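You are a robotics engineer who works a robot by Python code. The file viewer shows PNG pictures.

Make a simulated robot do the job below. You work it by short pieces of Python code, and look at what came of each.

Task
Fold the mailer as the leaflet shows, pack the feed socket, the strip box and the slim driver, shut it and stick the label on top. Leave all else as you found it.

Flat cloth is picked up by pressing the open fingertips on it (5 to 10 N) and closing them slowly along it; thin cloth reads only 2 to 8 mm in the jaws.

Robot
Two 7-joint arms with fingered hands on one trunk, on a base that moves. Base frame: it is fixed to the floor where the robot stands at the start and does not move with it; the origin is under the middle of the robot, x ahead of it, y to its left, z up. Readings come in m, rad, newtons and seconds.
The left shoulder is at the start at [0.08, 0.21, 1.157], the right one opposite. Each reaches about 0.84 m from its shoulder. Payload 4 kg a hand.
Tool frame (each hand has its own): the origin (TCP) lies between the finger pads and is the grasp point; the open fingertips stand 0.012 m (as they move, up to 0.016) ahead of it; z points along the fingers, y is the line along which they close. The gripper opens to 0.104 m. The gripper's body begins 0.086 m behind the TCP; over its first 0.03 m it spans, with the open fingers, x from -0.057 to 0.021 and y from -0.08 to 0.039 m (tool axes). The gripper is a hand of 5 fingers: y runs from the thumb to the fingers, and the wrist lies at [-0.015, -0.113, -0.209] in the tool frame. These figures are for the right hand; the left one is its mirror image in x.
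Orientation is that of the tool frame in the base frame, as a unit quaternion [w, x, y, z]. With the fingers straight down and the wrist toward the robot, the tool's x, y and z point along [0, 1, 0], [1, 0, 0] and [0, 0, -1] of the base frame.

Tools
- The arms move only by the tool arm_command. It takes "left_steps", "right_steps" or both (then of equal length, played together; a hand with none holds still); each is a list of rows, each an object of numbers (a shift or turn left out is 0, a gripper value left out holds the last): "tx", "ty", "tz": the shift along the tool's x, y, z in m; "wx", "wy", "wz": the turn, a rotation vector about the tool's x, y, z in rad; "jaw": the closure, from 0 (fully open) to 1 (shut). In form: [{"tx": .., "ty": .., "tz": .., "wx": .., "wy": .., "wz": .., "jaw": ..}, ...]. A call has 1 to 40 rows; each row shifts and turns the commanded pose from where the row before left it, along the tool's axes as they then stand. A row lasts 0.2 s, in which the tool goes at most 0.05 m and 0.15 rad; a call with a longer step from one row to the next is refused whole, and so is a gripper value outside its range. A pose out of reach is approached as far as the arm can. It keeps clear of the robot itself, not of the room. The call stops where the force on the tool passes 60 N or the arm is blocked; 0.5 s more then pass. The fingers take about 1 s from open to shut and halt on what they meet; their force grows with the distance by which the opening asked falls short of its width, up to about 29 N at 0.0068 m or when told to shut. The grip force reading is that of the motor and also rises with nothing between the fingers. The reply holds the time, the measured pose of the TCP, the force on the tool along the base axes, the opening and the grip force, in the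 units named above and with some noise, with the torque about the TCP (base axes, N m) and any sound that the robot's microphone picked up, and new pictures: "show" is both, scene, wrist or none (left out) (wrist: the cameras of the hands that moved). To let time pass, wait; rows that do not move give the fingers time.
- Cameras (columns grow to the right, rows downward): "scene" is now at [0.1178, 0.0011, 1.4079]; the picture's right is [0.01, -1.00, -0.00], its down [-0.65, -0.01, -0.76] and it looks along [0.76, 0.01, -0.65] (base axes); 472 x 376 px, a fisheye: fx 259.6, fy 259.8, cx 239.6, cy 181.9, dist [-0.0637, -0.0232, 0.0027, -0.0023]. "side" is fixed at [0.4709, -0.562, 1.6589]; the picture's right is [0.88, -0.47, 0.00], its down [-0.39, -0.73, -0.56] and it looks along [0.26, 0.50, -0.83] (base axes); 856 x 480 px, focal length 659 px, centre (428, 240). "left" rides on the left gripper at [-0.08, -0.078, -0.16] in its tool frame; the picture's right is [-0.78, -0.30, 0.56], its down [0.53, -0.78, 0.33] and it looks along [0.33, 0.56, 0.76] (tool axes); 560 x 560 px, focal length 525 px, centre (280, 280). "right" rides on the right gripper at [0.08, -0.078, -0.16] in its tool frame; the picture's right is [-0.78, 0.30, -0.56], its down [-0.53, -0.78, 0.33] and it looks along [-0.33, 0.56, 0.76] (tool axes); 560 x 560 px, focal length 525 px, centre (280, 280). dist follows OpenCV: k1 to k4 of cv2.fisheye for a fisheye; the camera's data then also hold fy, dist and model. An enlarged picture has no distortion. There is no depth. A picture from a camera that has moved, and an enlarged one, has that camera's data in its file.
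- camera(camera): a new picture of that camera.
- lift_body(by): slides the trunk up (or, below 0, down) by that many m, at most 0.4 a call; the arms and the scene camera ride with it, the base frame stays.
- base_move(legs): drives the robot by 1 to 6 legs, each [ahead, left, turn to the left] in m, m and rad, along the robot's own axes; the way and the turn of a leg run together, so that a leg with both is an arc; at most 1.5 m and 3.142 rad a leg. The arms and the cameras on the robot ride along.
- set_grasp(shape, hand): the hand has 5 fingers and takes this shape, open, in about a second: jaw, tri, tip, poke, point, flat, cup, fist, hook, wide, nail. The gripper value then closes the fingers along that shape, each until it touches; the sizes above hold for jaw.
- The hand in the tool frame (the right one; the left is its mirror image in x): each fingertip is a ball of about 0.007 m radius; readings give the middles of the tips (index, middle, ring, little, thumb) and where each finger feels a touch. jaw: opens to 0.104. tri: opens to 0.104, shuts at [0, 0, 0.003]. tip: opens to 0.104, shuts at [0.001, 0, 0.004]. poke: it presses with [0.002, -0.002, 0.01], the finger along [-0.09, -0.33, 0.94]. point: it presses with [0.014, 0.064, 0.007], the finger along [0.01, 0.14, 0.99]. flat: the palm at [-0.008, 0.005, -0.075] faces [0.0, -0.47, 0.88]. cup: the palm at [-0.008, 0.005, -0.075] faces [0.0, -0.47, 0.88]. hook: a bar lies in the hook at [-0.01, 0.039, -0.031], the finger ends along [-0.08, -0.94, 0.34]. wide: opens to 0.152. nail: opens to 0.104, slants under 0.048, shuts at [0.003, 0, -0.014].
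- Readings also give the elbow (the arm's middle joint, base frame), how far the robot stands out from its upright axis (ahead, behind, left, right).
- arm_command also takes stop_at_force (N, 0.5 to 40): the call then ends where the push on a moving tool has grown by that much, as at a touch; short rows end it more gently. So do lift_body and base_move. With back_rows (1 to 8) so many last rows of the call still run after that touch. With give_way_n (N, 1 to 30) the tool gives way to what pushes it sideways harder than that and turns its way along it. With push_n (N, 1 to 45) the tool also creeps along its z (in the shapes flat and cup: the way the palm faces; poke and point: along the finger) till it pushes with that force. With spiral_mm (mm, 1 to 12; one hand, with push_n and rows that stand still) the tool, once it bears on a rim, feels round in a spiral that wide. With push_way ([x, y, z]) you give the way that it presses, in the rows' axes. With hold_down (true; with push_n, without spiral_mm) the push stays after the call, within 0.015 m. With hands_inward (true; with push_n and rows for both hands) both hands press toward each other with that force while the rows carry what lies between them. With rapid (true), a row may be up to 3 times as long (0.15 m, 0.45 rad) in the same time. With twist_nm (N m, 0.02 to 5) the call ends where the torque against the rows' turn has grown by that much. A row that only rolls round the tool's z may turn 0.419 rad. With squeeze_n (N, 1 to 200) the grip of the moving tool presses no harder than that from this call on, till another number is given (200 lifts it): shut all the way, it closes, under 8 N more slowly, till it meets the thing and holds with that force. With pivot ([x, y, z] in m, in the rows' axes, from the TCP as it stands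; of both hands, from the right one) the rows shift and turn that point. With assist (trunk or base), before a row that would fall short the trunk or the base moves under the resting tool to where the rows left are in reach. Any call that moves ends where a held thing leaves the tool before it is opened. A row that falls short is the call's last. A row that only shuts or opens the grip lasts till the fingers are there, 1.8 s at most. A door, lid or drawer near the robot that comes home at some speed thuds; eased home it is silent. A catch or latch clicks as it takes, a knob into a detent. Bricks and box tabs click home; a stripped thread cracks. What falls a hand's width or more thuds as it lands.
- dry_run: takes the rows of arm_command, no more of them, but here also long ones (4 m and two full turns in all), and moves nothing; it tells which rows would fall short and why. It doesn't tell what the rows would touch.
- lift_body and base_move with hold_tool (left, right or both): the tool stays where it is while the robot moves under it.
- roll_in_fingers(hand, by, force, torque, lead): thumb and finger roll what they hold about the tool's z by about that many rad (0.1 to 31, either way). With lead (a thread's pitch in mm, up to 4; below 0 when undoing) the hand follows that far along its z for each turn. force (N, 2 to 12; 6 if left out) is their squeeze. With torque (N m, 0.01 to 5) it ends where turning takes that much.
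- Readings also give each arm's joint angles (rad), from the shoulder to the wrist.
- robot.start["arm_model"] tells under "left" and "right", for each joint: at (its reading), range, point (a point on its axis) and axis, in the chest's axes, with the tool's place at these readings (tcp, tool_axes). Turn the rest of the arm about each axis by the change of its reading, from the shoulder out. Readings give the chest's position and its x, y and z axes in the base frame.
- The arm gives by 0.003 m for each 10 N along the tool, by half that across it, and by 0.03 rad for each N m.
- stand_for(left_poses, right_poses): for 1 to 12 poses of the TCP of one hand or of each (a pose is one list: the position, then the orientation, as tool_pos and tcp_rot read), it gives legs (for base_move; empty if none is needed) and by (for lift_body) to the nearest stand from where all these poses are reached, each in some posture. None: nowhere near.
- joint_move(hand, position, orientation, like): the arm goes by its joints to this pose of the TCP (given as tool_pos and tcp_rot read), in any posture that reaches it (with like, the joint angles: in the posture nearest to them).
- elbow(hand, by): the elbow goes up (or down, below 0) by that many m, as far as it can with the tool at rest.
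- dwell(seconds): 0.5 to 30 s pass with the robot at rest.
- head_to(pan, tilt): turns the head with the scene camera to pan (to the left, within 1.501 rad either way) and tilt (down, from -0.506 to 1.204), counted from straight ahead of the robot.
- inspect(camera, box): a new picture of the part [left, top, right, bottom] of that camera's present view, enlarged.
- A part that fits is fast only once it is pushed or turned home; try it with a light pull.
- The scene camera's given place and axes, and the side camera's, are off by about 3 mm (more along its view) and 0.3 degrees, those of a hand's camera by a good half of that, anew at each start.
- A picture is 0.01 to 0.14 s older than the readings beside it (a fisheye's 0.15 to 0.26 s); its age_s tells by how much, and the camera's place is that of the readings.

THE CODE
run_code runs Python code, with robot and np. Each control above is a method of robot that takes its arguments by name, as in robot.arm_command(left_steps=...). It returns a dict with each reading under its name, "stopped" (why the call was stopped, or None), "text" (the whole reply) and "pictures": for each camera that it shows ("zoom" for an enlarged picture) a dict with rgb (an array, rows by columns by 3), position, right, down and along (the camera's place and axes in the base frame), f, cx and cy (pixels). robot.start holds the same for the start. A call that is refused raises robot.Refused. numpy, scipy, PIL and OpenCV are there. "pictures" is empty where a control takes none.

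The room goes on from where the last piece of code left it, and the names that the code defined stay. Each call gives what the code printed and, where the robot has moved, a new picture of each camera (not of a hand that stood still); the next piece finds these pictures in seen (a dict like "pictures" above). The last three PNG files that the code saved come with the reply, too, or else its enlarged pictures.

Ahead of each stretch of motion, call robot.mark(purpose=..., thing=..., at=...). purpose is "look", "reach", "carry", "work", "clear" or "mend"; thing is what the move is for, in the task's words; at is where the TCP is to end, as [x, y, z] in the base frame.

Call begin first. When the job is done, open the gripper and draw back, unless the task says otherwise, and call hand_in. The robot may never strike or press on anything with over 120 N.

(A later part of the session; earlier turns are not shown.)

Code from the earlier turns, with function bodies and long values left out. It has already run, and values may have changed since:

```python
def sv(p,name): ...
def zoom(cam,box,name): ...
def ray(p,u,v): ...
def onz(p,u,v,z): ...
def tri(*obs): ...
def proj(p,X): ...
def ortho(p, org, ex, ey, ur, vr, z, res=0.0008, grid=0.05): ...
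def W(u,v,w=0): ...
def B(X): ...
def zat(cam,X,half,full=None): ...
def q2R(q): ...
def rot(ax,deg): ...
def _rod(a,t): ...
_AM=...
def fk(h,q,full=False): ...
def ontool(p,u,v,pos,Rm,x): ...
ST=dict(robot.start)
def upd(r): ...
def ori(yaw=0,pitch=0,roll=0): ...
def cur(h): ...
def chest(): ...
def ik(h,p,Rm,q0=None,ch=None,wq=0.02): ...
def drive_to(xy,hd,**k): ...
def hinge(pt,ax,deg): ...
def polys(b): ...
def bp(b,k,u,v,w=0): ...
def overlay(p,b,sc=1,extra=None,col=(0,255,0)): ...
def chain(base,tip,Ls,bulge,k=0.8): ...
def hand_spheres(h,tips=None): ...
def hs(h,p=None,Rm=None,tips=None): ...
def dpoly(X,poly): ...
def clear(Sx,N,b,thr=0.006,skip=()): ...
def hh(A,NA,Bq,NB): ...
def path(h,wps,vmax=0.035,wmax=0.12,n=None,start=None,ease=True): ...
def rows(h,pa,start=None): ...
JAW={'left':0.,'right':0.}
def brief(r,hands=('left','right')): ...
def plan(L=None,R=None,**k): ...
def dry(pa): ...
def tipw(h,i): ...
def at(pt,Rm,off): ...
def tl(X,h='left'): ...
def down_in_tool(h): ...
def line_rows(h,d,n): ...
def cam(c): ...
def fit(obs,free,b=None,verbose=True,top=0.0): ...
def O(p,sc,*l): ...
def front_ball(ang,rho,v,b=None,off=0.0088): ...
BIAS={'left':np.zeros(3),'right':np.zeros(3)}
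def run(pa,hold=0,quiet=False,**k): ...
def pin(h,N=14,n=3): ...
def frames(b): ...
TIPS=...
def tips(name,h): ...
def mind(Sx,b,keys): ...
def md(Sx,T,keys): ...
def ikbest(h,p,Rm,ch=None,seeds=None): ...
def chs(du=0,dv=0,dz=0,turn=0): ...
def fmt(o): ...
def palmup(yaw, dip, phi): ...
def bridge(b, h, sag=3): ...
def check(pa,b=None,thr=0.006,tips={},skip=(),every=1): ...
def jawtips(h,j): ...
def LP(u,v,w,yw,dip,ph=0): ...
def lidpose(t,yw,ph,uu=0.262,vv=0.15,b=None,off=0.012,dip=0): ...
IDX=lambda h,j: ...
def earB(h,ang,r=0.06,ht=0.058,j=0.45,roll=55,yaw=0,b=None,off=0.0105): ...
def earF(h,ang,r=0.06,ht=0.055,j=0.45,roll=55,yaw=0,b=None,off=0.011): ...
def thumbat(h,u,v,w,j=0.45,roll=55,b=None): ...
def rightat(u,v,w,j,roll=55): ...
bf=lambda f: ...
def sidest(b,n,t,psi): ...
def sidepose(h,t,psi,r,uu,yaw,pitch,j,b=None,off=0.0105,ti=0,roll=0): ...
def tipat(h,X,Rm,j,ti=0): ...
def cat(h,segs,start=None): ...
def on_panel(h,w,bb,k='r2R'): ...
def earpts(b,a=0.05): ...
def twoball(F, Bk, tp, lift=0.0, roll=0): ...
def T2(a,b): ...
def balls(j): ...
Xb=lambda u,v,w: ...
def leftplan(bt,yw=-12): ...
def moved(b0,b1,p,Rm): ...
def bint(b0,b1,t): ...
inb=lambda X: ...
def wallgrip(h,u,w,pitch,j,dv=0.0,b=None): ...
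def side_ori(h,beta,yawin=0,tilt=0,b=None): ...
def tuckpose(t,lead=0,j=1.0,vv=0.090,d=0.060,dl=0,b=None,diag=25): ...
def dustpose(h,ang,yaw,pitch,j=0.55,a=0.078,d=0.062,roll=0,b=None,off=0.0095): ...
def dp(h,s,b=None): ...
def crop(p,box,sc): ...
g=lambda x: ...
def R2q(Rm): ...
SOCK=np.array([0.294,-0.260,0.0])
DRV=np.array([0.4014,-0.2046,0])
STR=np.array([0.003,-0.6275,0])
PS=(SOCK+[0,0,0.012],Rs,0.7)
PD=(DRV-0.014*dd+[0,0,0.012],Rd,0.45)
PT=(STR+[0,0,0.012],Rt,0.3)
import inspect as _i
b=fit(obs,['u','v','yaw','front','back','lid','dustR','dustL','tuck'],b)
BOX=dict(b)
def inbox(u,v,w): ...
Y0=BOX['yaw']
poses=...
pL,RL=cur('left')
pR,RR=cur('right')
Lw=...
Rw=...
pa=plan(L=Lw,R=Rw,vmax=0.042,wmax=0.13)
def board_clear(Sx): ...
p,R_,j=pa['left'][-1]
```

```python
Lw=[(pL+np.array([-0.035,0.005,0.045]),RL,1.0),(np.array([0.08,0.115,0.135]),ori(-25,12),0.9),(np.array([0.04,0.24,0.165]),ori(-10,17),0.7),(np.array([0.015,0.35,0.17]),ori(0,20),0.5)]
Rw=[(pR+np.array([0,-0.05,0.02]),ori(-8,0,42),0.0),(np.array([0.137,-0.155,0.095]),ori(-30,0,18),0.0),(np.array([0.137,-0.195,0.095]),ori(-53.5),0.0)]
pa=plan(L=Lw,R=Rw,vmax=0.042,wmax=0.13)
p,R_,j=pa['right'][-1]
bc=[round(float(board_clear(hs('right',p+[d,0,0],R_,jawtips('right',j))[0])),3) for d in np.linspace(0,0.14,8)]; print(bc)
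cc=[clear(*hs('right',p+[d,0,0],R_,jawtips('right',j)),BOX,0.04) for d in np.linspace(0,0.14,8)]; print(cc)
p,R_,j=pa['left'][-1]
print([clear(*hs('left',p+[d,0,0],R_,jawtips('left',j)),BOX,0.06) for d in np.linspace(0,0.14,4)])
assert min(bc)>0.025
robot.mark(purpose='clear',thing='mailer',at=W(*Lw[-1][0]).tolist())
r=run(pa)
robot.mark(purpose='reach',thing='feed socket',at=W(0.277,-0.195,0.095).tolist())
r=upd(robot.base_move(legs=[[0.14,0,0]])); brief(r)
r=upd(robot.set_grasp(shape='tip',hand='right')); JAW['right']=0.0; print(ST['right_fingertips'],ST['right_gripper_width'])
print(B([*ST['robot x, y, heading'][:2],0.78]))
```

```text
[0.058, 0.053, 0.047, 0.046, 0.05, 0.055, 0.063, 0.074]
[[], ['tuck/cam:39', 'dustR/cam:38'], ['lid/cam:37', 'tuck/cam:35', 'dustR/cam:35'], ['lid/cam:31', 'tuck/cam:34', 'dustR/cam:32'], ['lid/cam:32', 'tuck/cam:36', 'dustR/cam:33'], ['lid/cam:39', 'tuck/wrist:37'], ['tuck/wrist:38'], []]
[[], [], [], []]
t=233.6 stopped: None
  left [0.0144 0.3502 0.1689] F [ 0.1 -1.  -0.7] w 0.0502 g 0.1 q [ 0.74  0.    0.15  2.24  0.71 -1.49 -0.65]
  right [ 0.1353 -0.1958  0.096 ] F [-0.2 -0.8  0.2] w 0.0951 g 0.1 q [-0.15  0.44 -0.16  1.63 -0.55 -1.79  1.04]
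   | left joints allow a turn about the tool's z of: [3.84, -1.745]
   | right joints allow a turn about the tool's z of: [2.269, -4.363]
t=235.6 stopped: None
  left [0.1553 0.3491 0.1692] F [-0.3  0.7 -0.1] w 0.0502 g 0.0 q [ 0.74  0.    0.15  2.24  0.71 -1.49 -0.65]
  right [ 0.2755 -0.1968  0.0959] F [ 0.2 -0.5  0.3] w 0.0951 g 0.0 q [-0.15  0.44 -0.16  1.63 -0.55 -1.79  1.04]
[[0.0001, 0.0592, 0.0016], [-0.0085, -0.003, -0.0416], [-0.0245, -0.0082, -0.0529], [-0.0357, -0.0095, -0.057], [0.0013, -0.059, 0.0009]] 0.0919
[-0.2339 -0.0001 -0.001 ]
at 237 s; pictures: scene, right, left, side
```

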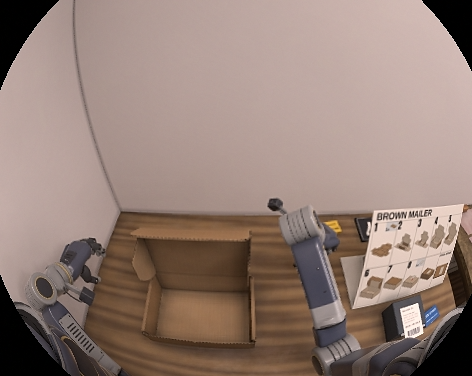

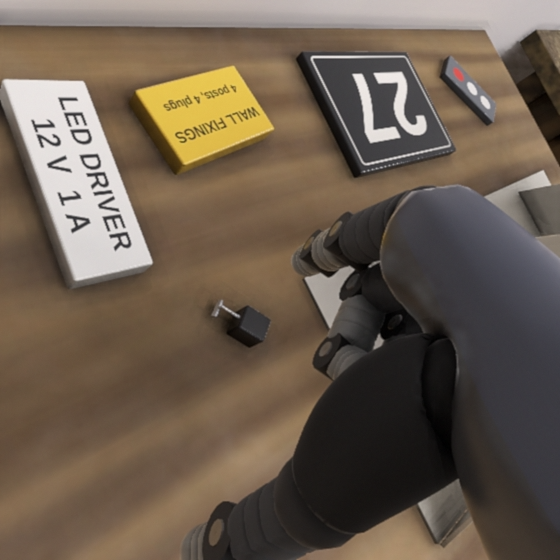

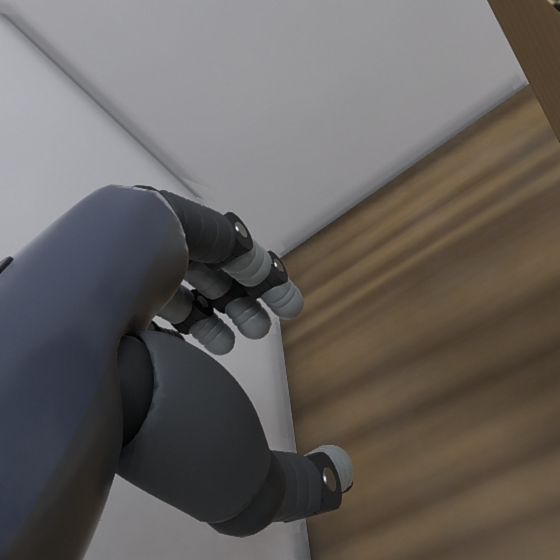

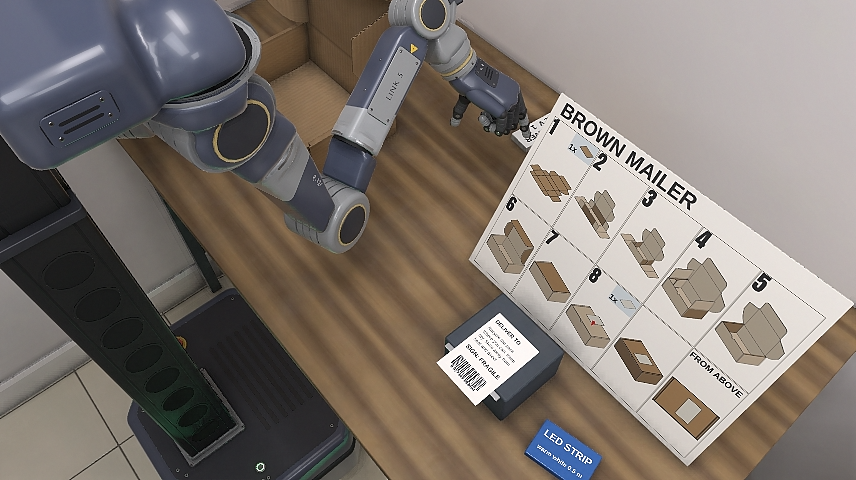

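```python
zs=zoom('right',(190,275,290,375),'a.png')
zd=zoom('right',(0,60,250,310),'b.png')
PRS=seen['right']
sv(overlay(zs,None,1,extra=[(0.294,-0.26,0.0155,0.001),(0.294,-0.26,0.0,0.001),(0.311,-0.247,0.008,0.001)]),'c.png')
```

```text
at 239 s; pictures: a.png, b.png, c.png
```

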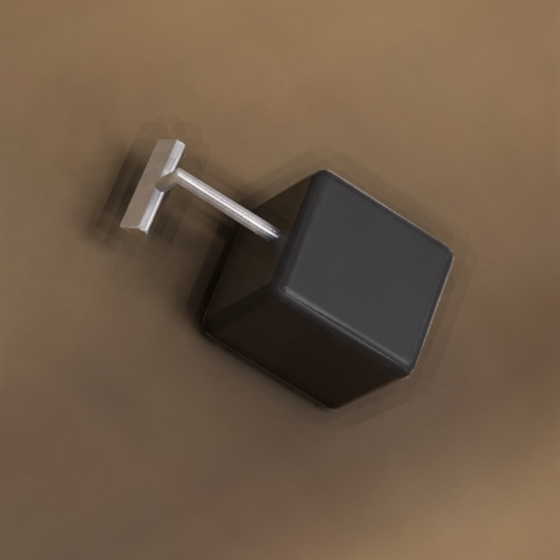

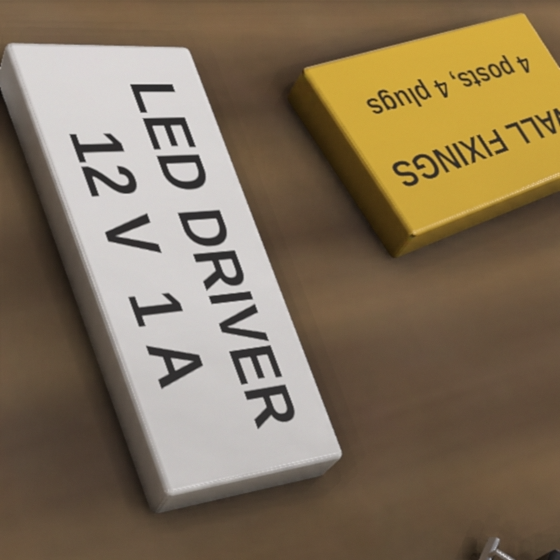

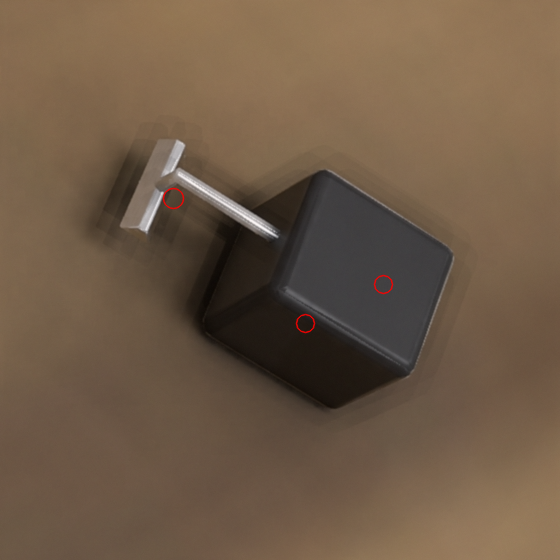

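```python
def onw(p,u,v,w): return B(onz(p,u,v,W(0,0,w)[2]))
for w0 in (0.0,0.002):
    bot=[onw(zs,*q,w0) for q in [(198,331),(335,412)]]
    for ht in (0.014,0.0155):
        top=np.array([onw(zs,*q,w0+ht) for q in [(277,290),(415,375),(457,253),(323,168)]])
        print(w0,ht,'bot',np.round(bot,4).tolist(),'top',top.round(4).tolist(),'c',top.mean(0).round(4))
e=top[0]-top[1]; print(np.degrees(np.arctan2(e[1],e[0])),np.linalg.norm(e),np.linalg.norm(top[1]-top[2]))
print('plate',[onw(zs,*q,0.003).round(4) for q in [(122,226),(163,139)]])
top=np.array([onw(zd,*q,0.0155) for q in [(168,496),(343,456),(190,47),(8,43)]]); print('drv',top.round(4),top.mean(0)); e=(top[2]+top[3]-top[0]-top[1])/2; print(np.degrees(np.arctan2(e[1],e[0])),np.linalg.norm(e),np.linalg.norm(top[0]-top[1])); print(onw(zd,158,514,0.001))
DRVC=top.mean(0); DRVA=np.degrees(np.arctan2(e[1],e[0]))
print('yellow',[onw(zd,*q,0.001).round(4) for q in [(395,257),(288,98)]])
```

```text
0.0 0.014 bot [[0.2982, -0.2479, 0.0], [0.2844, -0.2585, 0.0]] top [[0.2982, -0.2492, 0.014], [0.2844, -0.2596, 0.014], [0.2935, -0.2712, 0.014], [0.3072, -0.2608, 0.014]] c [ 0.2958 -0.2602  0.014 ]
0.0 0.0155 bot [[0.2982, -0.2479, 0.0], [0.2844, -0.2585, 0.0]] top [[0.2981, -0.2482, 0.0155], [0.2845, -0.2585, 0.0155], [0.2935, -0.2701, 0.0155], [0.3071, -0.2597, 0.0155]] c [ 0.2958 -0.2591  0.0155]
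0.002 0.014 bot [[0.2982, -0.2466, 0.002], [0.2845, -0.2571, 0.002]] top [[0.2981, -0.2479, 0.016], [0.2845, -0.2582, 0.016], [0.2935, -0.2697, 0.016], [0.3071, -0.2593, 0.016]] c [ 0.2958 -0.2588  0.016 ]
0.002 0.0155 bot [[0.2982, -0.2466, 0.002], [0.2845, -0.2571, 0.002]] top [[0.2981, -0.2468, 0.0175], [0.2846, -0.2571, 0.0175], [0.2935, -0.2686, 0.0175], [0.307, -0.2583, 0.0175]] c [ 0.2958 -0.2577  0.0175]
37.10964018773173 0.016950075005594752 0.014521593364418718
plate [array([ 0.3109, -0.2434,  0.003 ]), array([ 0.3174, -0.2524,  0.003 ])]
drv [[ 0.3506 -0.177   0.0155]
 [ 0.3469 -0.2176  0.0155]
 [ 0.4544 -0.2288  0.0155]
 [ 0.4583 -0.188   0.0155]] [ 0.4025 -0.2029  0.0155]
-5.918787024562383 0.10819609347450979 0.04083791165599317
[ 0.3509 -0.1788  0.001 ]
yellow [array([ 0.3972, -0.2658,  0.001 ]), array([ 0.4471, -0.2576,  0.001 ])]
at 239 s; pictures: none, as the robot has not moved
```

```python
SOCK=np.array([0.2955,-0.2592,0]); RS=ori(-53)
tg=SOCK+[0,0,0.0155]-RS@np.array([0.0007,0,0])
pa={'right':cat('right',[([(np.array([0.288,-0.238,0.072]),RS,0.5),(tg+[0,0,0.024],RS,0.62)],0.026),([(tg,RS,0.62)],0.009)])}
print([round(float(board_clear(hs('right',p,R_,jawtips('right',j))[0])),3) for p,R_,j in pa['right']])
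robot.mark(purpose='reach',thing='feed socket',at=W(*tg).tolist())
r=run(pa); print(ST['right_fingertips'],ST['right_touch'])
z=zoom('right',(220,240,420,440),'a.png')
```

```text
[0.059, 0.05, 0.049, 0.052, 0.055, 0.058, 0.062]
t=240.5 stopped: None
  right [ 0.2949 -0.2591  0.0132] F [ 0.1  0.7 -1.2] w 0.0371 g 0.1 q [-0.02  0.34 -0.1   1.46 -0.52 -1.45  1.01]
   | right joints allow a turn about the tool's z of: [2.094, -3.84]
[[0.0002, 0.0258, 0.0041], [-0.009, -0.0043, -0.0471], [-0.0252, -0.0065, -0.0558], [-0.0365, -0.0081, -0.0618], [0.0003, -0.0285, 0.0026]] [[0.0094, 0.0297, 0.0115], None, None, None, None]
at 241 s; pictures: scene, right, side, a.png
```

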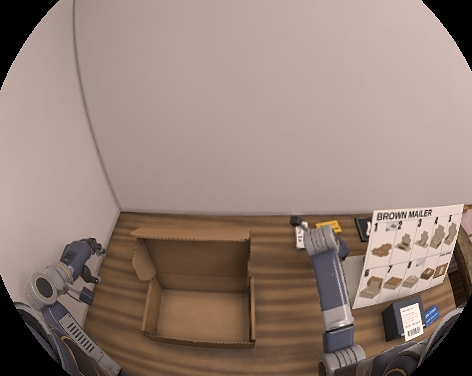

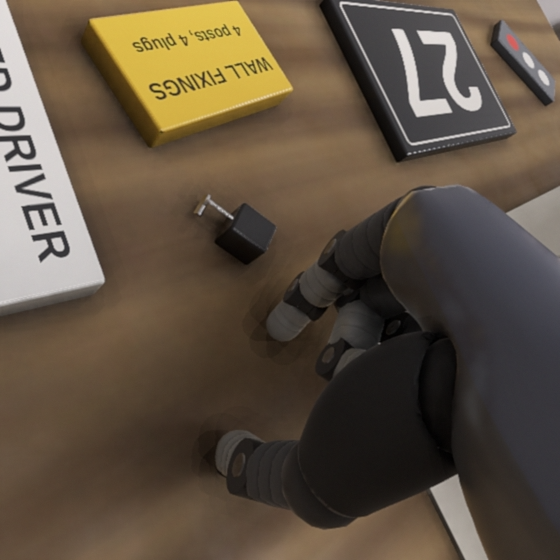

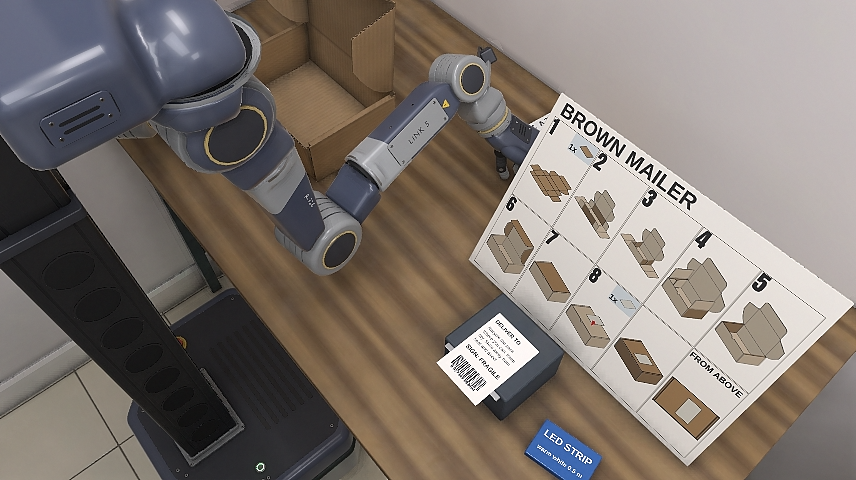

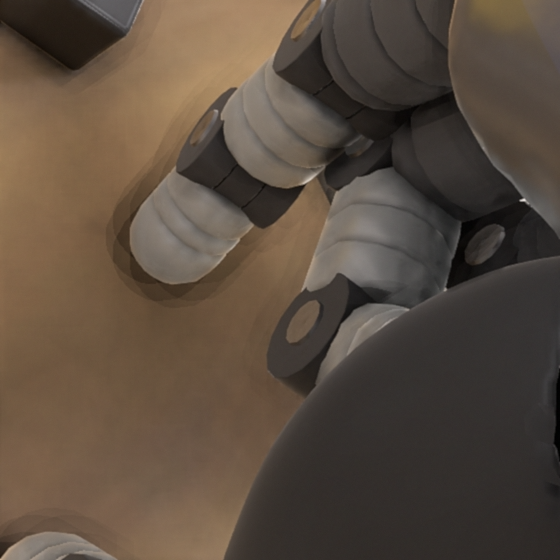

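```python
zs2=zoom('right',(180,175,290,285),'a.png')
p=seen['right']
print('sock top',onw(p,254,226,0.016),'drv corner',onw(p,104,283,0.0155),'yellow',onw(p,158,146,0.001))
print(p['position'],zs2['position'],B(p['position']))
print(r['text'])
for q in pa['right']: print(q[0].round(4),q[2])
```

```text
sock top [ 0.3493 -0.2853  0.016 ] drv corner [ 0.3463 -0.2179  0.0155] yellow [ 0.3975 -0.2703  0.001 ]
[0.9382 0.1114 0.9575] [0.9382 0.1114 0.9575] [ 0.3106 -0.1488  0.1765]
clock: 240.5
left_tool_pos: [0.6768, 0.5625, 0.95]
left_tcp_rot: [0.109, 0.615, 0.77, 0.134]
left_wrist_force: [-0.5, -0.3, -0.3]
left_wrist_torque: [0.02, -0.02, -0.03]
left_gripper_width: 0.0502
left_gripper_force: 0.1
left_shape: jaw
left_fingertips: [[-0.0061, 0.0327, 0.004], [0.0114, 0.0329, 0.0042], [0.0279, 0.0323, -0.0003], [0.043, 0.0359, -0.0121], [0.0003, -0.0341, 0.003]]
left_joint angles: [0.737, 0.003, 0.152, 2.238, 0.712, -1.492, -0.654]
left_elbow: [0.4, 0.3368, 0.9096]
right_tool_pos: [0.9473, 0.0003, 0.7942]
right_tcp_rot: [0.001, 0.907, 0.421, 0.0]
right_wrist_force: [-0.1, 0.7, -1.2]
right_wrist_torque: [0.03, -0.02, -0.03]
right_gripper_width: 0.0371
right_gripper_force: 0.1
right_shape: tip
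right_fingertips: [[0.0002, 0.0258, 0.0041], [-0.009, -0.0043, -0.0471], [-0.0252, -0.0065, -0.0558], [-0.0365, -0.0081, -0.0618], [0.0003, -0.0285, 0.0026]]
right_joint angles: [-0.017, 0.344, -0.103, 1.457, -0.517, -1.454, 1.012]
right_elbow: [0.5757, -0.0351, 0.9158]
right joints allow a turn about the tool's z of: [2.094, -3.84]
trunk travel left (down, up): [-0.583, 0.257]
robot x, y, heading: [0.3743, 0.136, 0.217]
stands out: [0.571, 0.27, 0.418, 0.312]
chest position: [0.3764, 0.1342, 1.2068]
chest axes: [[0.9759, 0.2182, -0.0018], [-0.2182, 0.9759, -0.0002], [0.0017, 0.0006, 1.0]]
head pan, tilt: [0.014, 0.7]
[ 0.2816 -0.2168  0.0875] 0.2203059429136873
[ 0.2867 -0.2339  0.0756] 0.4406118858273746
[ 0.2912 -0.2481  0.0602] 0.550653030804216
[ 0.2949 -0.2596  0.0395] 0.62
[ 0.2949 -0.2596  0.0315] 0.62
[ 0.2949 -0.2596  0.0235] 0.62
[ 0.2949 -0.2596  0.0155] 0.62
at 241 s; pictures: a.png
```

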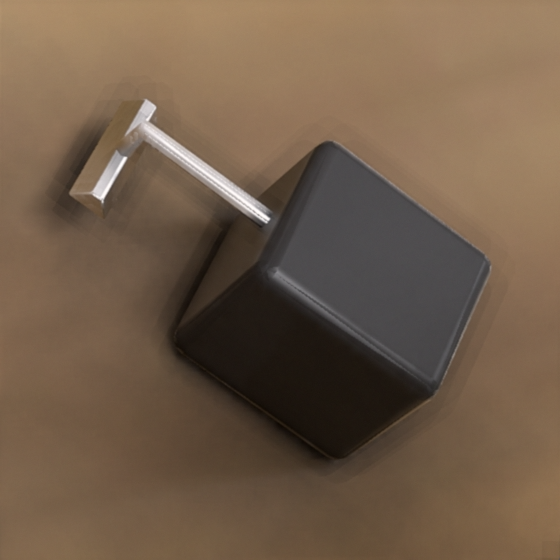

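```python
for w0 in (0.0,0.001,0.002):
    bot=[onw(zs2,*q,w0) for q in [(171,348),(336,463)]]
    top=np.array([onw(zs2,*q,w0+0.0155) for q in [(264,270),(440,392),(494,262),(328,138)]])
    print(w0,'bot',np.round(bot,4).tolist(),'top',top.round(4).tolist(),'c',top.mean(0).round(4))
e=(top[0]-top[1]+top[3]-top[2])/2; print(np.degrees(np.arctan2(e[1],e[0])),np.linalg.norm(e),np.linalg.norm(top[1]-top[2]))
print('yellow',[onw(p,*q,0.001).round(4) for q in [(158,146),(293,95)]],'27',onw(p,400,161,0.001))
pp=cam('right'); print(np.abs(pp['rgb'].astype(int)-p['rgb']).mean()); sv(pp,'a.png')
```

```text
0.0 bot [[0.3512, -0.2749, 0.0], [0.3375, -0.285, 0.0]] top [[0.3513, -0.2749, 0.0155], [0.3376, -0.2855, 0.0155], [0.3462, -0.297, 0.0155], [0.3601, -0.2867, 0.0155]] c [ 0.3488 -0.286   0.0155]
0.001 bot [[0.351, -0.2741, 0.001], [0.3374, -0.2842, 0.001]] top [[0.351, -0.2742, 0.0165], [0.3374, -0.2847, 0.0165], [0.346, -0.296, 0.0165], [0.3598, -0.2859, 0.0165]] c [ 0.3486 -0.2852  0.0165]
0.002 bot [[0.3508, -0.2734, 0.002], [0.3372, -0.2834, 0.002]] top [[0.3508, -0.2734, 0.0175], [0.3372, -0.2838, 0.0175], [0.3458, -0.2951, 0.0175], [0.3595, -0.285, 0.0175]] c [ 0.3483 -0.2843  0.0175]
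37.010454613477656 0.017057717025865022 0.01418441958706842
yellow [array([ 0.3975, -0.2703,  0.001 ]), array([ 0.4144, -0.3627,  0.001 ])] 27 [ 0.3641 -0.4236  0.001 ]
18.71734481292517
at 241 s; pictures: a.png
```

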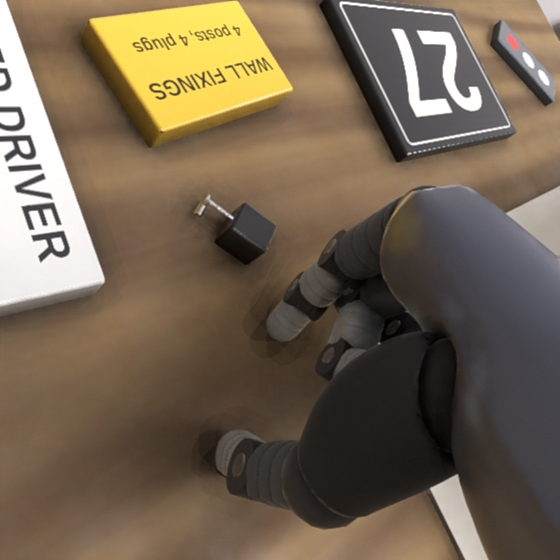

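```python
SOCK=np.array([0.3487,-0.2857,0])
tg=SOCK+[0,0,0.0165]-RS@np.array([0.0007,0,0])
p0,_=cur('right')
pa={'right':cat('right',[([(p0+[0.004,-0.002,0.022],RS,0.62),((p0+tg)/2+[0,0,0.034],RS,0.62),(tg+[0,0,0.024],RS,0.62)],0.022),([(tg,RS,0.62)],0.009)])}
for q in pa['right']: print(q[0].round(4))
robot.mark(purpose='mend',thing='feed socket',at=W(*tg).tolist())
ST['right_touch']=None
r=run(pa); print(ST['right_fingertips'],ST['right_touch'])
z=zoom('right',(160,290,360,490),'a.png')
```

```text
[ 0.2984 -0.2609  0.0339]
[ 0.3122 -0.2679  0.0465]
[ 0.3302 -0.277   0.0482]
[ 0.3481 -0.2861  0.0405]
[ 0.3481 -0.2861  0.0325]
[ 0.3481 -0.2861  0.0245]
[ 0.3481 -0.2861  0.0165]
t=242.3 stopped: None
  right [ 0.3485 -0.2863  0.0179] F [-0.7 -0.3  1. ] w 0.0372 g 0.1 q [ 0.03  0.51 -0.07  1.24 -0.49 -1.37  0.97]
   | right joints allow a turn about the tool's z of: [1.222, -2.618]
[[0.0002, 0.0258, 0.0041], [-0.009, -0.0043, -0.0471], [-0.0252, -0.0065, -0.0558], [-0.0365, -0.0081, -0.0618], [0.0003, -0.0285, 0.0026]] None
at 242 s; pictures: scene, right, side, a.png
```

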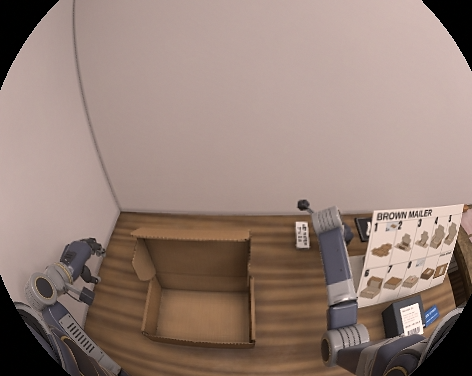

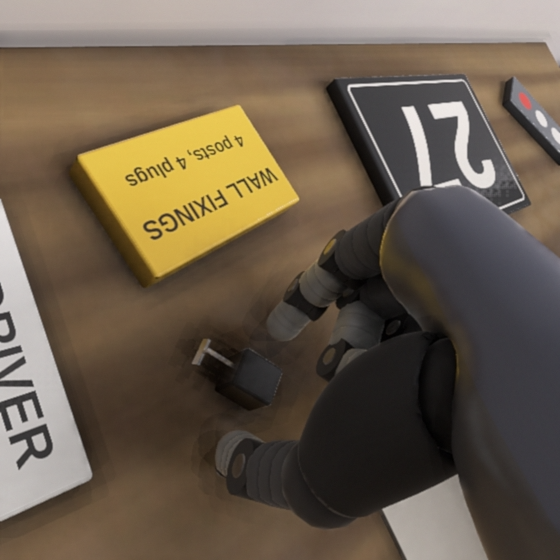

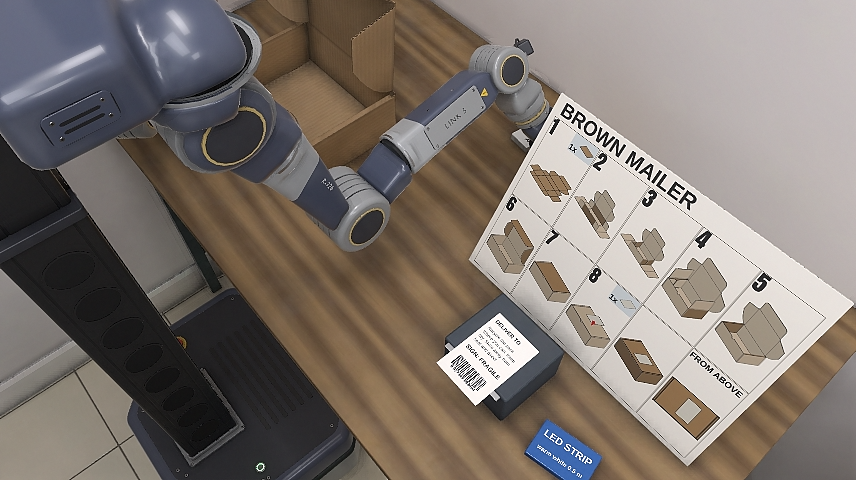

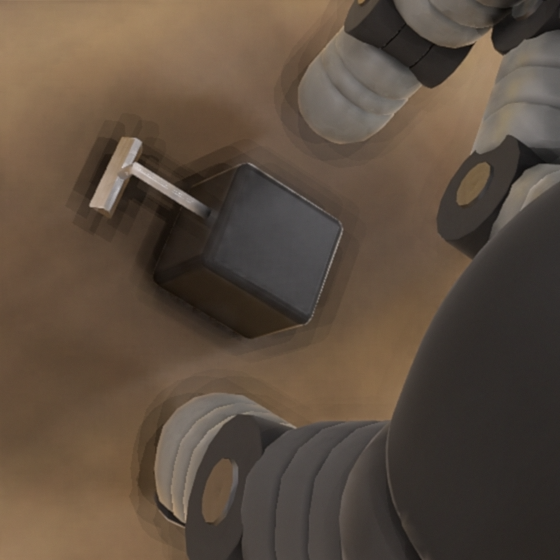

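```python
p0,_=cur('right'); g=np.array([p0[0],p0[1],0.0148])
robot.mark(purpose='reach',thing='feed socket',at=W(*g).tolist())
r=run({'right':[(g,RS,0.72),(g,RS,1.0)]},hold=1,squeeze_n=9); print(ST['right_fingertips'],ST['right_touch'])
RSP=ori(BOX['yaw']+25)
tp=inbox(-0.035,0.062,0.0165)
wps=[(g+[-0.004,0.004,0.04],RS,1.0),(np.array([0.27,-0.235,0.10]),ori(-42),1.0),(np.array([0.12,-0.17,0.13]),ori(-12),1.0),(np.array([0.055,-0.04,0.135]),ori(12),1.0),(np.array([0.062,0.10,0.125]),ori(24),1.0),(tp+[0,-0.003,0.055],RSP,1.0),(tp+[0,0,0.012],RSP,1.0)]
pa=plan(R=wps,vmax=0.042,wmax=0.13)
tt=np.array(ST['right_fingertips'])
check(pa,thr=0.025,tips={'right':tt}); dry(pa)
print([round(float(board_clear(hs('right',p,R_,tt)[0])),3) for p,R_,j in pa['right']])
```

```text
t=244.3 stopped: None
  right [ 0.3485 -0.2866  0.0141] F [-0.4 -0.1 -0.4] w 0.0107 g 8.7 q [ 0.03  0.51 -0.07  1.23 -0.49 -1.36  0.98]
   | left_mean force: [0.0, -0.29, 0.09]
   | right_mean force: [-0.07, 0.01, -0.4]
   | right_touch: [[0.0017, 0.0068, 0.0044], -, -, -, [0.0002, -0.0089, 0.0028]]
   | right joints allow a turn about the tool's z of: [1.222, -2.618]
[[0.0004, 0.0118, 0.0045], [-0.0092, -0.0028, -0.0544], [-0.0247, -0.0071, -0.062], [-0.0357, -0.0069, -0.0683], [0.0004, -0.0132, 0.0027]] [[0.0017, 0.0068, 0.0044], None, None, None, [0.0002, -0.0089, 0.0028]]
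0 ('r', [0.347, -0.285, 0.036], []) cam-wrist:457 
1 ('r', [0.338, -0.277, 0.066], []) cam-wrist:444 
2 ('r', [0.307, -0.257, 0.086], []) cam-wrist:414 
3 ('r', [0.271, -0.235, 0.1], []) cam-wrist:384 
4 ('r', [0.235, -0.22, 0.11], []) cam-wrist:366 
5 ('r', [0.196, -0.207, 0.118], []) cam-cam:338 
6 ('r', [0.158, -0.193, 0.125], []) cam-cam:313 
7 ('r', [0.127, -0.175, 0.129], []) cam-cam:294 
8 ('r', [0.102, -0.15, 0.132], []) cam-cam:274 
9 ('r', [0.079, -0.116, 0.133], []) cam-cam:249 
10 ('r', [0.061, -0.076, 0.135], []) cam-cam:223 
11 ('r', [0.055, -0.037, 0.135], []) cam-cam:198 
12 ('r', [0.056, 0.004, 0.134], []) cam-cam:166 
13 ('r', [0.058, 0.046, 0.131], []) cam-cam:133 
14 ('r', [0.061, 0.085, 0.127], []) cam-cam:104 
15 ('r', [0.066, 0.12, 0.117], []) cam-cam:74 
16 ('r', [0.077, 0.152, 0.087], []) cam-cam:52 
17 ('r', [0.078, 0.16, 0.052], ['front/th1:16']) cam-cam:67 
18 ('r', [0.078, 0.161, 0.03], ['base/idx3:17', 'front/th1:14', 'table/idx3:20']) cam-cam:82 
dry: every row is in reach
right fingertips at the last pose, as now bent (base frame): [[0.652, 0.37, 0.809], [0.646, 0.353, 0.867], [0.653, 0.338, 0.875], [0.66, 0.329, 0.881], [0.632, 0.353, 0.81]]
[0.06, 0.058, 0.044, 0.034, 0.042, 0.063, 0.092, 0.12, 0.151, 0.191, 0.232, 0.268, 0.303, 0.34, 0.376, 0.408, 0.429, 0.425, 0.42]
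at 244 s; pictures: scene, right, side
```

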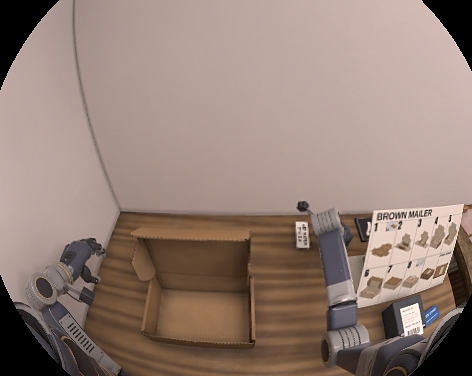

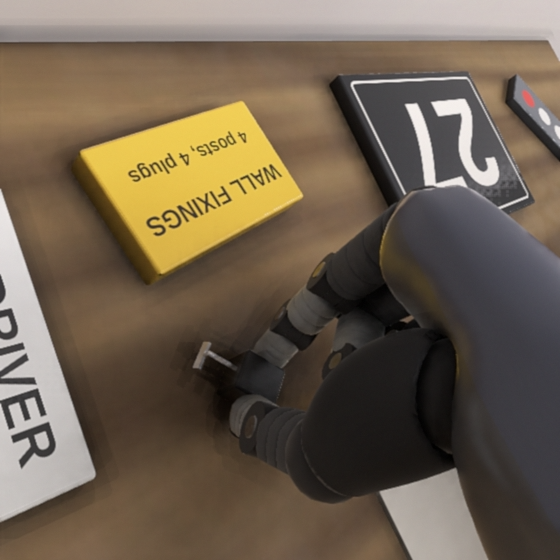

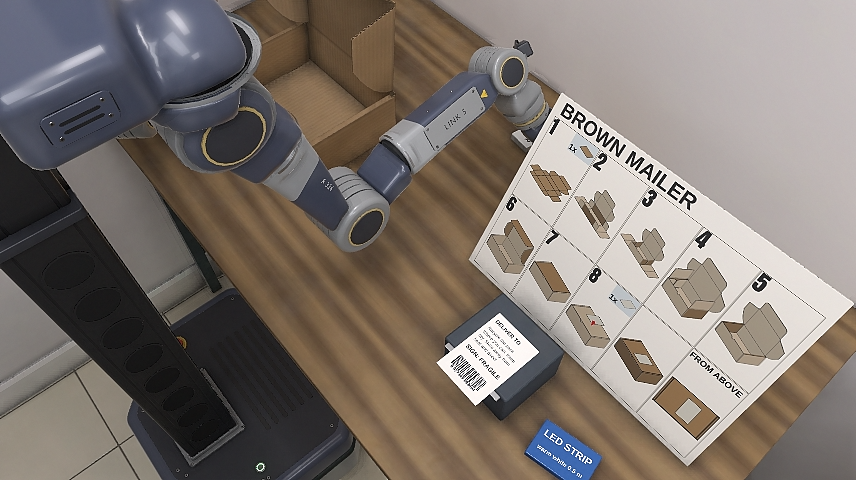

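```python
robot.mark(purpose='carry',thing='feed socket',at=W(*tp).tolist())
r=run(pa); print(ST['right_touch'])
if r['stopped'] is None and ST['right_gripper_width']>0.007:
    r=run({'right':path('right',[(tp+[0,0,-0.002],RSP,1.0)],vmax=0.005,ease=False)},stop_at_force=2.5)
```

```text
t=249.2 stopped: None
  right [0.079  0.1599 0.0332] F [-0.3  0.4 -0.6] w 0.0112 g 8.8 q [-0.63  0.31 -0.66  1.62 -0.29 -1.44  0.84]
   | right_touch: [[0.0009, 0.0074, 0.0042], -, -, -, [0.0017, -0.0094, 0.0022]]
   | right joints allow a turn about the tool's z of: [2.443, -3.84]
[[0.0009, 0.0074, 0.0042], None, None, None, [0.0017, -0.0094, 0.0022]]
t=250.9 stopped: stopped in row 4 (right hand): the force on the tool changed by as much as was asked; the commanded pose now lies on the row's line, as far along as the tool got
  right [0.0768 0.1623 0.0181] F [-0.6 -0.3  0.1] w 0.0117 g 9.4 q [-0.63  0.3  -0.67  1.58 -0.31 -1.39  0.86]
   | right_touch: [[0.0016, 0.0077, 0.0042], -, -, -, [0.0018, -0.009, 0.0027]]
   | right joints allow a turn about the tool's z of: [2.443, -3.665]
   | stopped in row 4 (right hand): the force on the tool changed by as much as was asked; the commanded pose now lies on the row's line, as far along as the tool got
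at 251 s; pictures: scene, right, side
```

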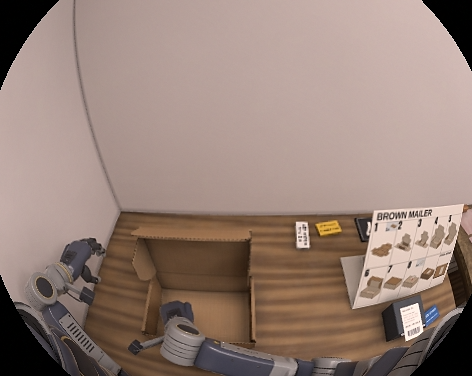

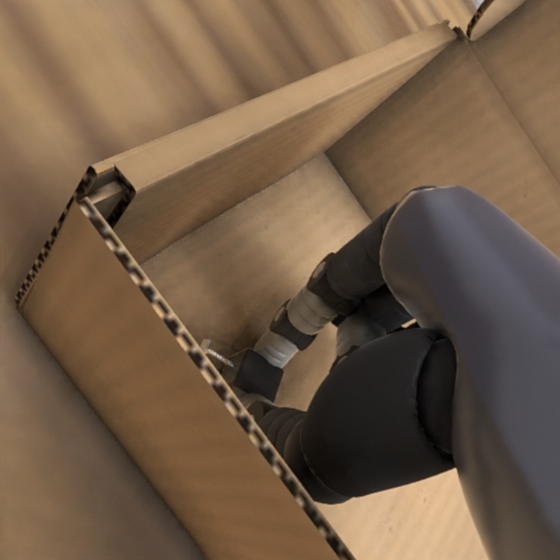

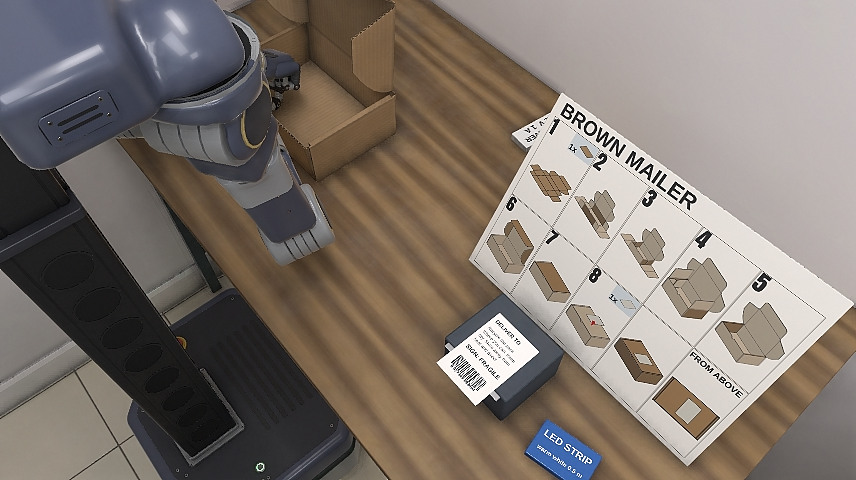

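```python
a_,b_,pts,axs=fk('right',np.array(ST['right_joint angles']),True); cp,cR=chest()
print([B(cp+cR@q).round(3) for q in pts])
p0,R0_=cur('right'); RT=ori(13.5)
wps=[(p0+[0,0,0.001],RSP,0.7),(p0+[0,-0.003,0.05],RSP,0.7),(np.array([0.068,0.11,0.122]),ori(22),0.6),(np.array([0.062,-0.04,0.13]),ori(12),0.5),(np.array([0.09,-0.2,0.125]),ori(2),0.4),(np.array([0.075,-0.36,0.125]),ori(2),0.3),(np.array([0.03,-0.52,0.125]),ori(8),0.2),(np.array([0.003,-0.625,0.085]),RT,0.0)]
pa=plan(R=wps,vmax=0.044,wmax=0.13)
q=np.array(ST['right_joint angles'])
for p,R_,j in pa['right']:
    o=ik('right',p,R_,q0=q); q=o[0]; print(p.round(3),fmt(o),round(float(board_clear(hs('right',p,R_,jawtips('right',j))[0])),3))
dry(pa)
```

```text
[array([-0.156, -0.211,  0.497]), array([-0.156, -0.211,  0.427]), array([-0.135, -0.196,  0.34 ]), array([-0.09 , -0.179,  0.135]), array([-0.071, -0.092,  0.177]), array([-0.022,  0.1  ,  0.227]), array([0.016, 0.118, 0.171])]
[0.077 0.162 0.018] [-0.63  0.3  -0.66  1.58 -0.3  -1.39  0.86] e=0.000/0.00 el=[-0.09 -0.18  0.14] 0.419
[0.077 0.162 0.024] [-0.63  0.31 -0.66  1.59 -0.29 -1.41  0.85] e=0.000/0.00 el=[-0.09 -0.18  0.14] 0.421
[0.077 0.159 0.071] [-0.64  0.37 -0.65  1.7  -0.25 -1.56  0.81] e=0.000/0.00 el=[-0.07 -0.16  0.14] 0.43
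[0.071 0.133 0.109] [-0.63  0.38 -0.63  1.84 -0.26 -1.71  0.77] e=0.000/0.00 el=[-0.07 -0.16  0.14] 0.418
[0.067 0.098 0.124] [-0.58  0.31 -0.63  1.97 -0.3  -1.78  0.73] e=0.000/0.00 el=[-0.08 -0.18  0.14] 0.386
[0.065 0.058 0.127] [-0.52  0.21 -0.61  2.1  -0.35 -1.8   0.67] e=0.000/0.00 el=[-0.11 -0.2   0.13] 0.348
[0.063 0.013 0.129] [-0.46  0.08 -0.57  2.22 -0.4  -1.78  0.58] e=0.000/0.00 el=[-0.15 -0.22  0.13] 0.306
[ 0.062 -0.031  0.13 ] [-0.4  -0.06 -0.49  2.33 -0.41 -1.73  0.48] e=0.000/0.00 el=[-0.18 -0.23  0.13] 0.261
[ 0.065 -0.073  0.129] [-0.33 -0.17 -0.39  2.41 -0.37 -1.66  0.37] e=0.000/0.00 el=[-0.22 -0.24  0.13] 0.219
[ 0.075 -0.115  0.128] [-0.24 -0.24 -0.24  2.46 -0.25 -1.59  0.24] e=0.000/0.00 el=[-0.24 -0.24  0.14] 0.175
[ 0.085 -0.157  0.126] [-0.13 -0.27 -0.09  2.47 -0.1  -1.56  0.09] e=0.000/0.00 el=[-0.25 -0.23  0.14] 0.132
[ 0.09  -0.198  0.125] [-0.02 -0.27  0.06  2.46  0.06 -1.55 -0.05] e=0.000/0.00 el=[-0.25 -0.21  0.14] 0.092
[ 0.089 -0.24   0.125] [ 0.09 -0.24  0.23  2.44  0.25 -1.59 -0.25] e=0.000/0.00 el=[-0.24 -0.2   0.14] 0.062
[ 0.085 -0.283  0.125] [ 0.2  -0.17  0.38  2.39  0.41 -1.66 -0.44] e=0.000/0.00 el=[-0.22 -0.19  0.13] 0.046
[ 0.08  -0.325  0.125] [ 0.31 -0.07  0.5   2.32  0.5  -1.76 -0.61] e=0.000/0.00 el=[-0.19 -0.19  0.13] 0.047
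[ 0.074 -0.367  0.125] [ 0.41  0.05  0.58  2.22  0.54 -1.86 -0.77] e=0.000/0.00 el=[-0.15 -0.2   0.13] 0.051
[ 0.065 -0.408  0.125] [ 0.53  0.19  0.63  2.11  0.54 -1.97 -0.94] e=0.000/0.00 el=[-0.12 -0.22  0.13] 0.058
[ 0.052 -0.449  0.125] [ 1.09  0.26  0.15  1.98  0.65 -1.98 -0.98] e=0.000/0.00 el=[-0.13 -0.26  0.13] 0.068
[ 0.039 -0.489  0.125] [ 1.34  0.37 -0.05  1.84  0.72 -1.98 -1.04] e=0.000/0.00 el=[-0.14 -0.3   0.14] 0.078
[ 0.028 -0.529  0.125] [ 1.43  0.47 -0.09  1.69  0.76 -1.98 -1.12] e=0.000/0.00 el=[-0.14 -0.33  0.15] 0.085
[ 0.017 -0.568  0.114] [ 1.46  0.57 -0.09  1.5   0.76 -1.95 -1.24] e=0.000/0.00 el=[-0.14 -0.35  0.16] 0.085
[ 0.008 -0.606  0.095] [ 1.5   0.65 -0.09  1.29  0.75 -1.9  -1.38] e=0.000/0.00 el=[-0.15 -0.38  0.18] 0.081
[ 0.003 -0.625  0.085] [ 1.51  0.7  -0.1   1.18  0.74 -1.86 -1.45] e=0.000/0.00 el=[-0.15 -0.39  0.18] 0.078
dry: every row is in reach
right fingertips at the last pose, as now bent (base frame): [[0.755, -0.416, 0.861], [0.748, -0.43, 0.923], [0.754, -0.447, 0.93], [0.757, -0.457, 0.936], [0.733, -0.427, 0.862]]
at 251 s; pictures: scene, side
```

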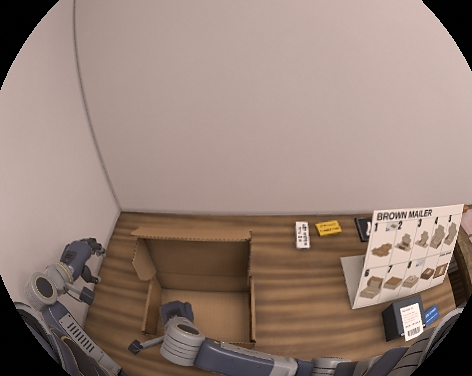

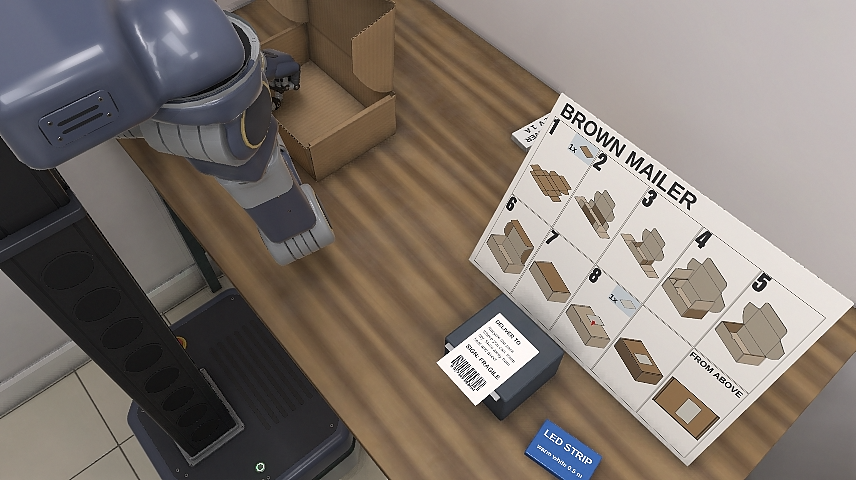

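```python
def run2(h,pa,pre=None,post=None,quiet=False,**k):
    p,Rm=cur(h); st=[]
    if pre is not None: st.append({'jaw':float(pre)}); JAW[h]=pre
    st+=rows(h,pa,(p+BIAS[h],Rm)) if pa else []
    if post is not None: st.append({'jaw':float(post)})
    r=upd(robot.arm_command(**{h+'_steps':st},**k)); BIAS[h]=np.zeros(3)
    if pa and pa[-1][2] is not None: JAW[h]=pa[-1][2]
    if post is not None: JAW[h]=post
    if not quiet: brief(r,[h])
    return r
JAW['right']=0.68
w1=[(p0+[0,-0.003,0.05],RSP,0.68),(np.array([0.068,0.115,0.122]),ori(22),0.68)]
w2=[(np.array([0.064,-0.04,0.128]),ori(12),0.6),(np.array([0.095,-0.2,0.12]),ori(2),0.45),(np.array([0.08,-0.36,0.122]),ori(2,3,-10),0.3),(np.array([0.03,-0.52,0.125]),ori(8,3,-15),0.15),(np.array([0.003,-0.625,0.08]),RT,0.0)]
full=path('right',w1+w2,vmax=0.044,wmax=0.13)
check({'right':full[:6]},thr=0.02,tips={'right':np.array([[0.0002, 0.0258, 0.0041], [-0.009, -0.0043, -0.0471], [-0.0252, -0.0065, -0.0558], [-0.0365, -0.0081, -0.0618], [0.0003, -0.0285, 0.0026]])})
d=robot.dry_run(right_steps=rows('right',full)); print(d['text'][:200]); assert 'every row is in reach' in d['text']
k=4
robot.mark(purpose='clear',thing='feed socket',at=W(*full[k-1][0]).tolist())
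r=run2('right',full[:k],pre=0.68)
robot.mark(purpose='reach',thing='strip box',at=W(*full[-1][0]).tolist())
r=run2('right',full[k:])
r=upd(robot.set_grasp(shape='jaw',hand='right')); JAW['right']=0.0
```

```text
0 ('r', [0.077, 0.162, 0.04], ['front/th1:5']) cam-cam:76 
1 ('r', [0.076, 0.156, 0.08], ['front/th2:12']) cam-cam:54 
2 ('r', [0.069, 0.127, 0.117], []) cam-cam:65 
3 ('r', [0.067, 0.093, 0.124], []) cam-cam:91 
4 ('r', [0.065, 0.051, 0.126], []) cam-cam:124 
5 ('r', [0.064, 0.006, 0.128], []) cam-cam:162 
every row is in reach
right fingertips at the last pose, as now bent (base frame): [[0.755, -0.416, 0.856], [0.748, -0.429, 0.918], [0.754, -0.446, 0.925], [0.757, -0.457, 0.931], [0.733, -0.427, 0.85
t=253.2 stopped: None
  right [0.0676 0.0901 0.125 ] F [-0.2 -0.1 -0.2] w 0.0344 g 0.0 q [-0.58  0.3  -0.62  2.   -0.31 -1.78  0.73]
   | right joints allow a turn about the tool's z of: [0.349, -4.363]
t=257.4 stopped: None
  right [ 0.0062 -0.6243  0.0799] F [ 0.1 -0.2  0.7] w 0.0904 g 0.0 q [ 1.15  0.74  0.53  1.18  0.31 -1.97 -1.67]
   | right joints allow a turn about the tool's z of: [4.712, -1.92]
at 258 s; pictures: scene, right, side
```

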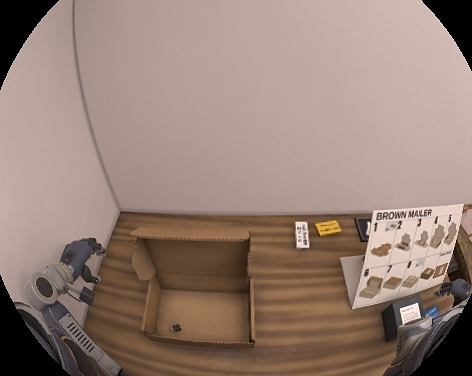

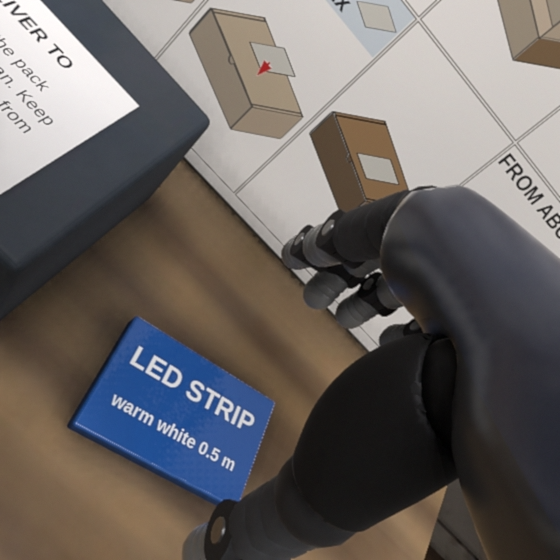

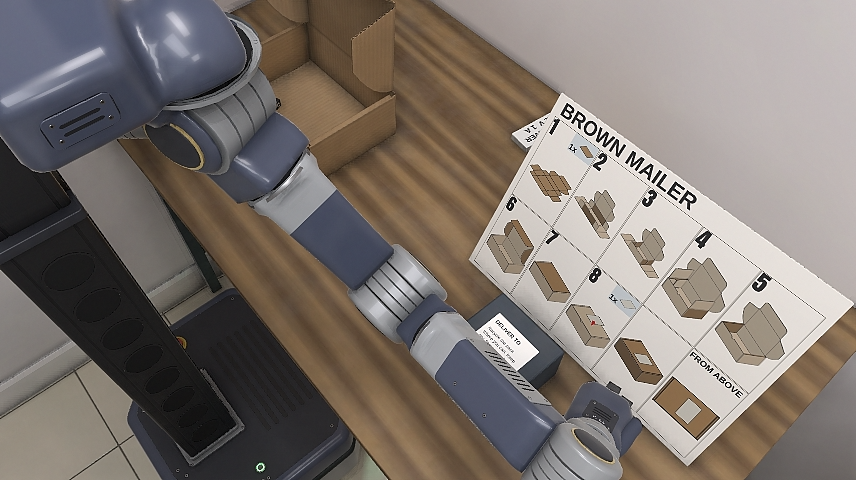

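```python
zt=zoom('right',(55,295,295,535),'a.png')
zl=zoom('right',(170,0,430,260),'b.png')
print(B(ST['right_elbow']),cur('right'))
def armpts(h,q,ch=None):
    a_,b_,pts,axs=fk(h,np.array(q),True); cp,cR=ch or chest(); return [B(cp+cR@x) for x in pts]
o=ik('right',np.array([0.003,-0.6275,0.014]),RT); print(fmt(o)); print([x.round(3) for x in armpts('right',o[0])])
```

```text
[-0.07   -0.3829  0.1939] (array([ 0.0067, -0.626 ,  0.0791]), array([[-0.2398,  0.9708,  0.0043],
       [ 0.9708,  0.2399, -0.0042],
       [-0.0051,  0.0032, -1.    ]]))
[ 1.18  0.69  0.53  1.03  0.31 -1.81 -1.76] e=0.000/0.00 el=[-0.08 -0.37  0.18]
[array([-0.157, -0.212,  0.496]), array([-0.157, -0.212,  0.426]), array([-0.135, -0.265,  0.356]), array([-0.08 , -0.372,  0.183]), array([-0.092, -0.466,  0.208]), array([-0.104, -0.669,  0.223]), array([-0.063, -0.659,  0.167])]
at 261 s; pictures: a.png, b.png
```

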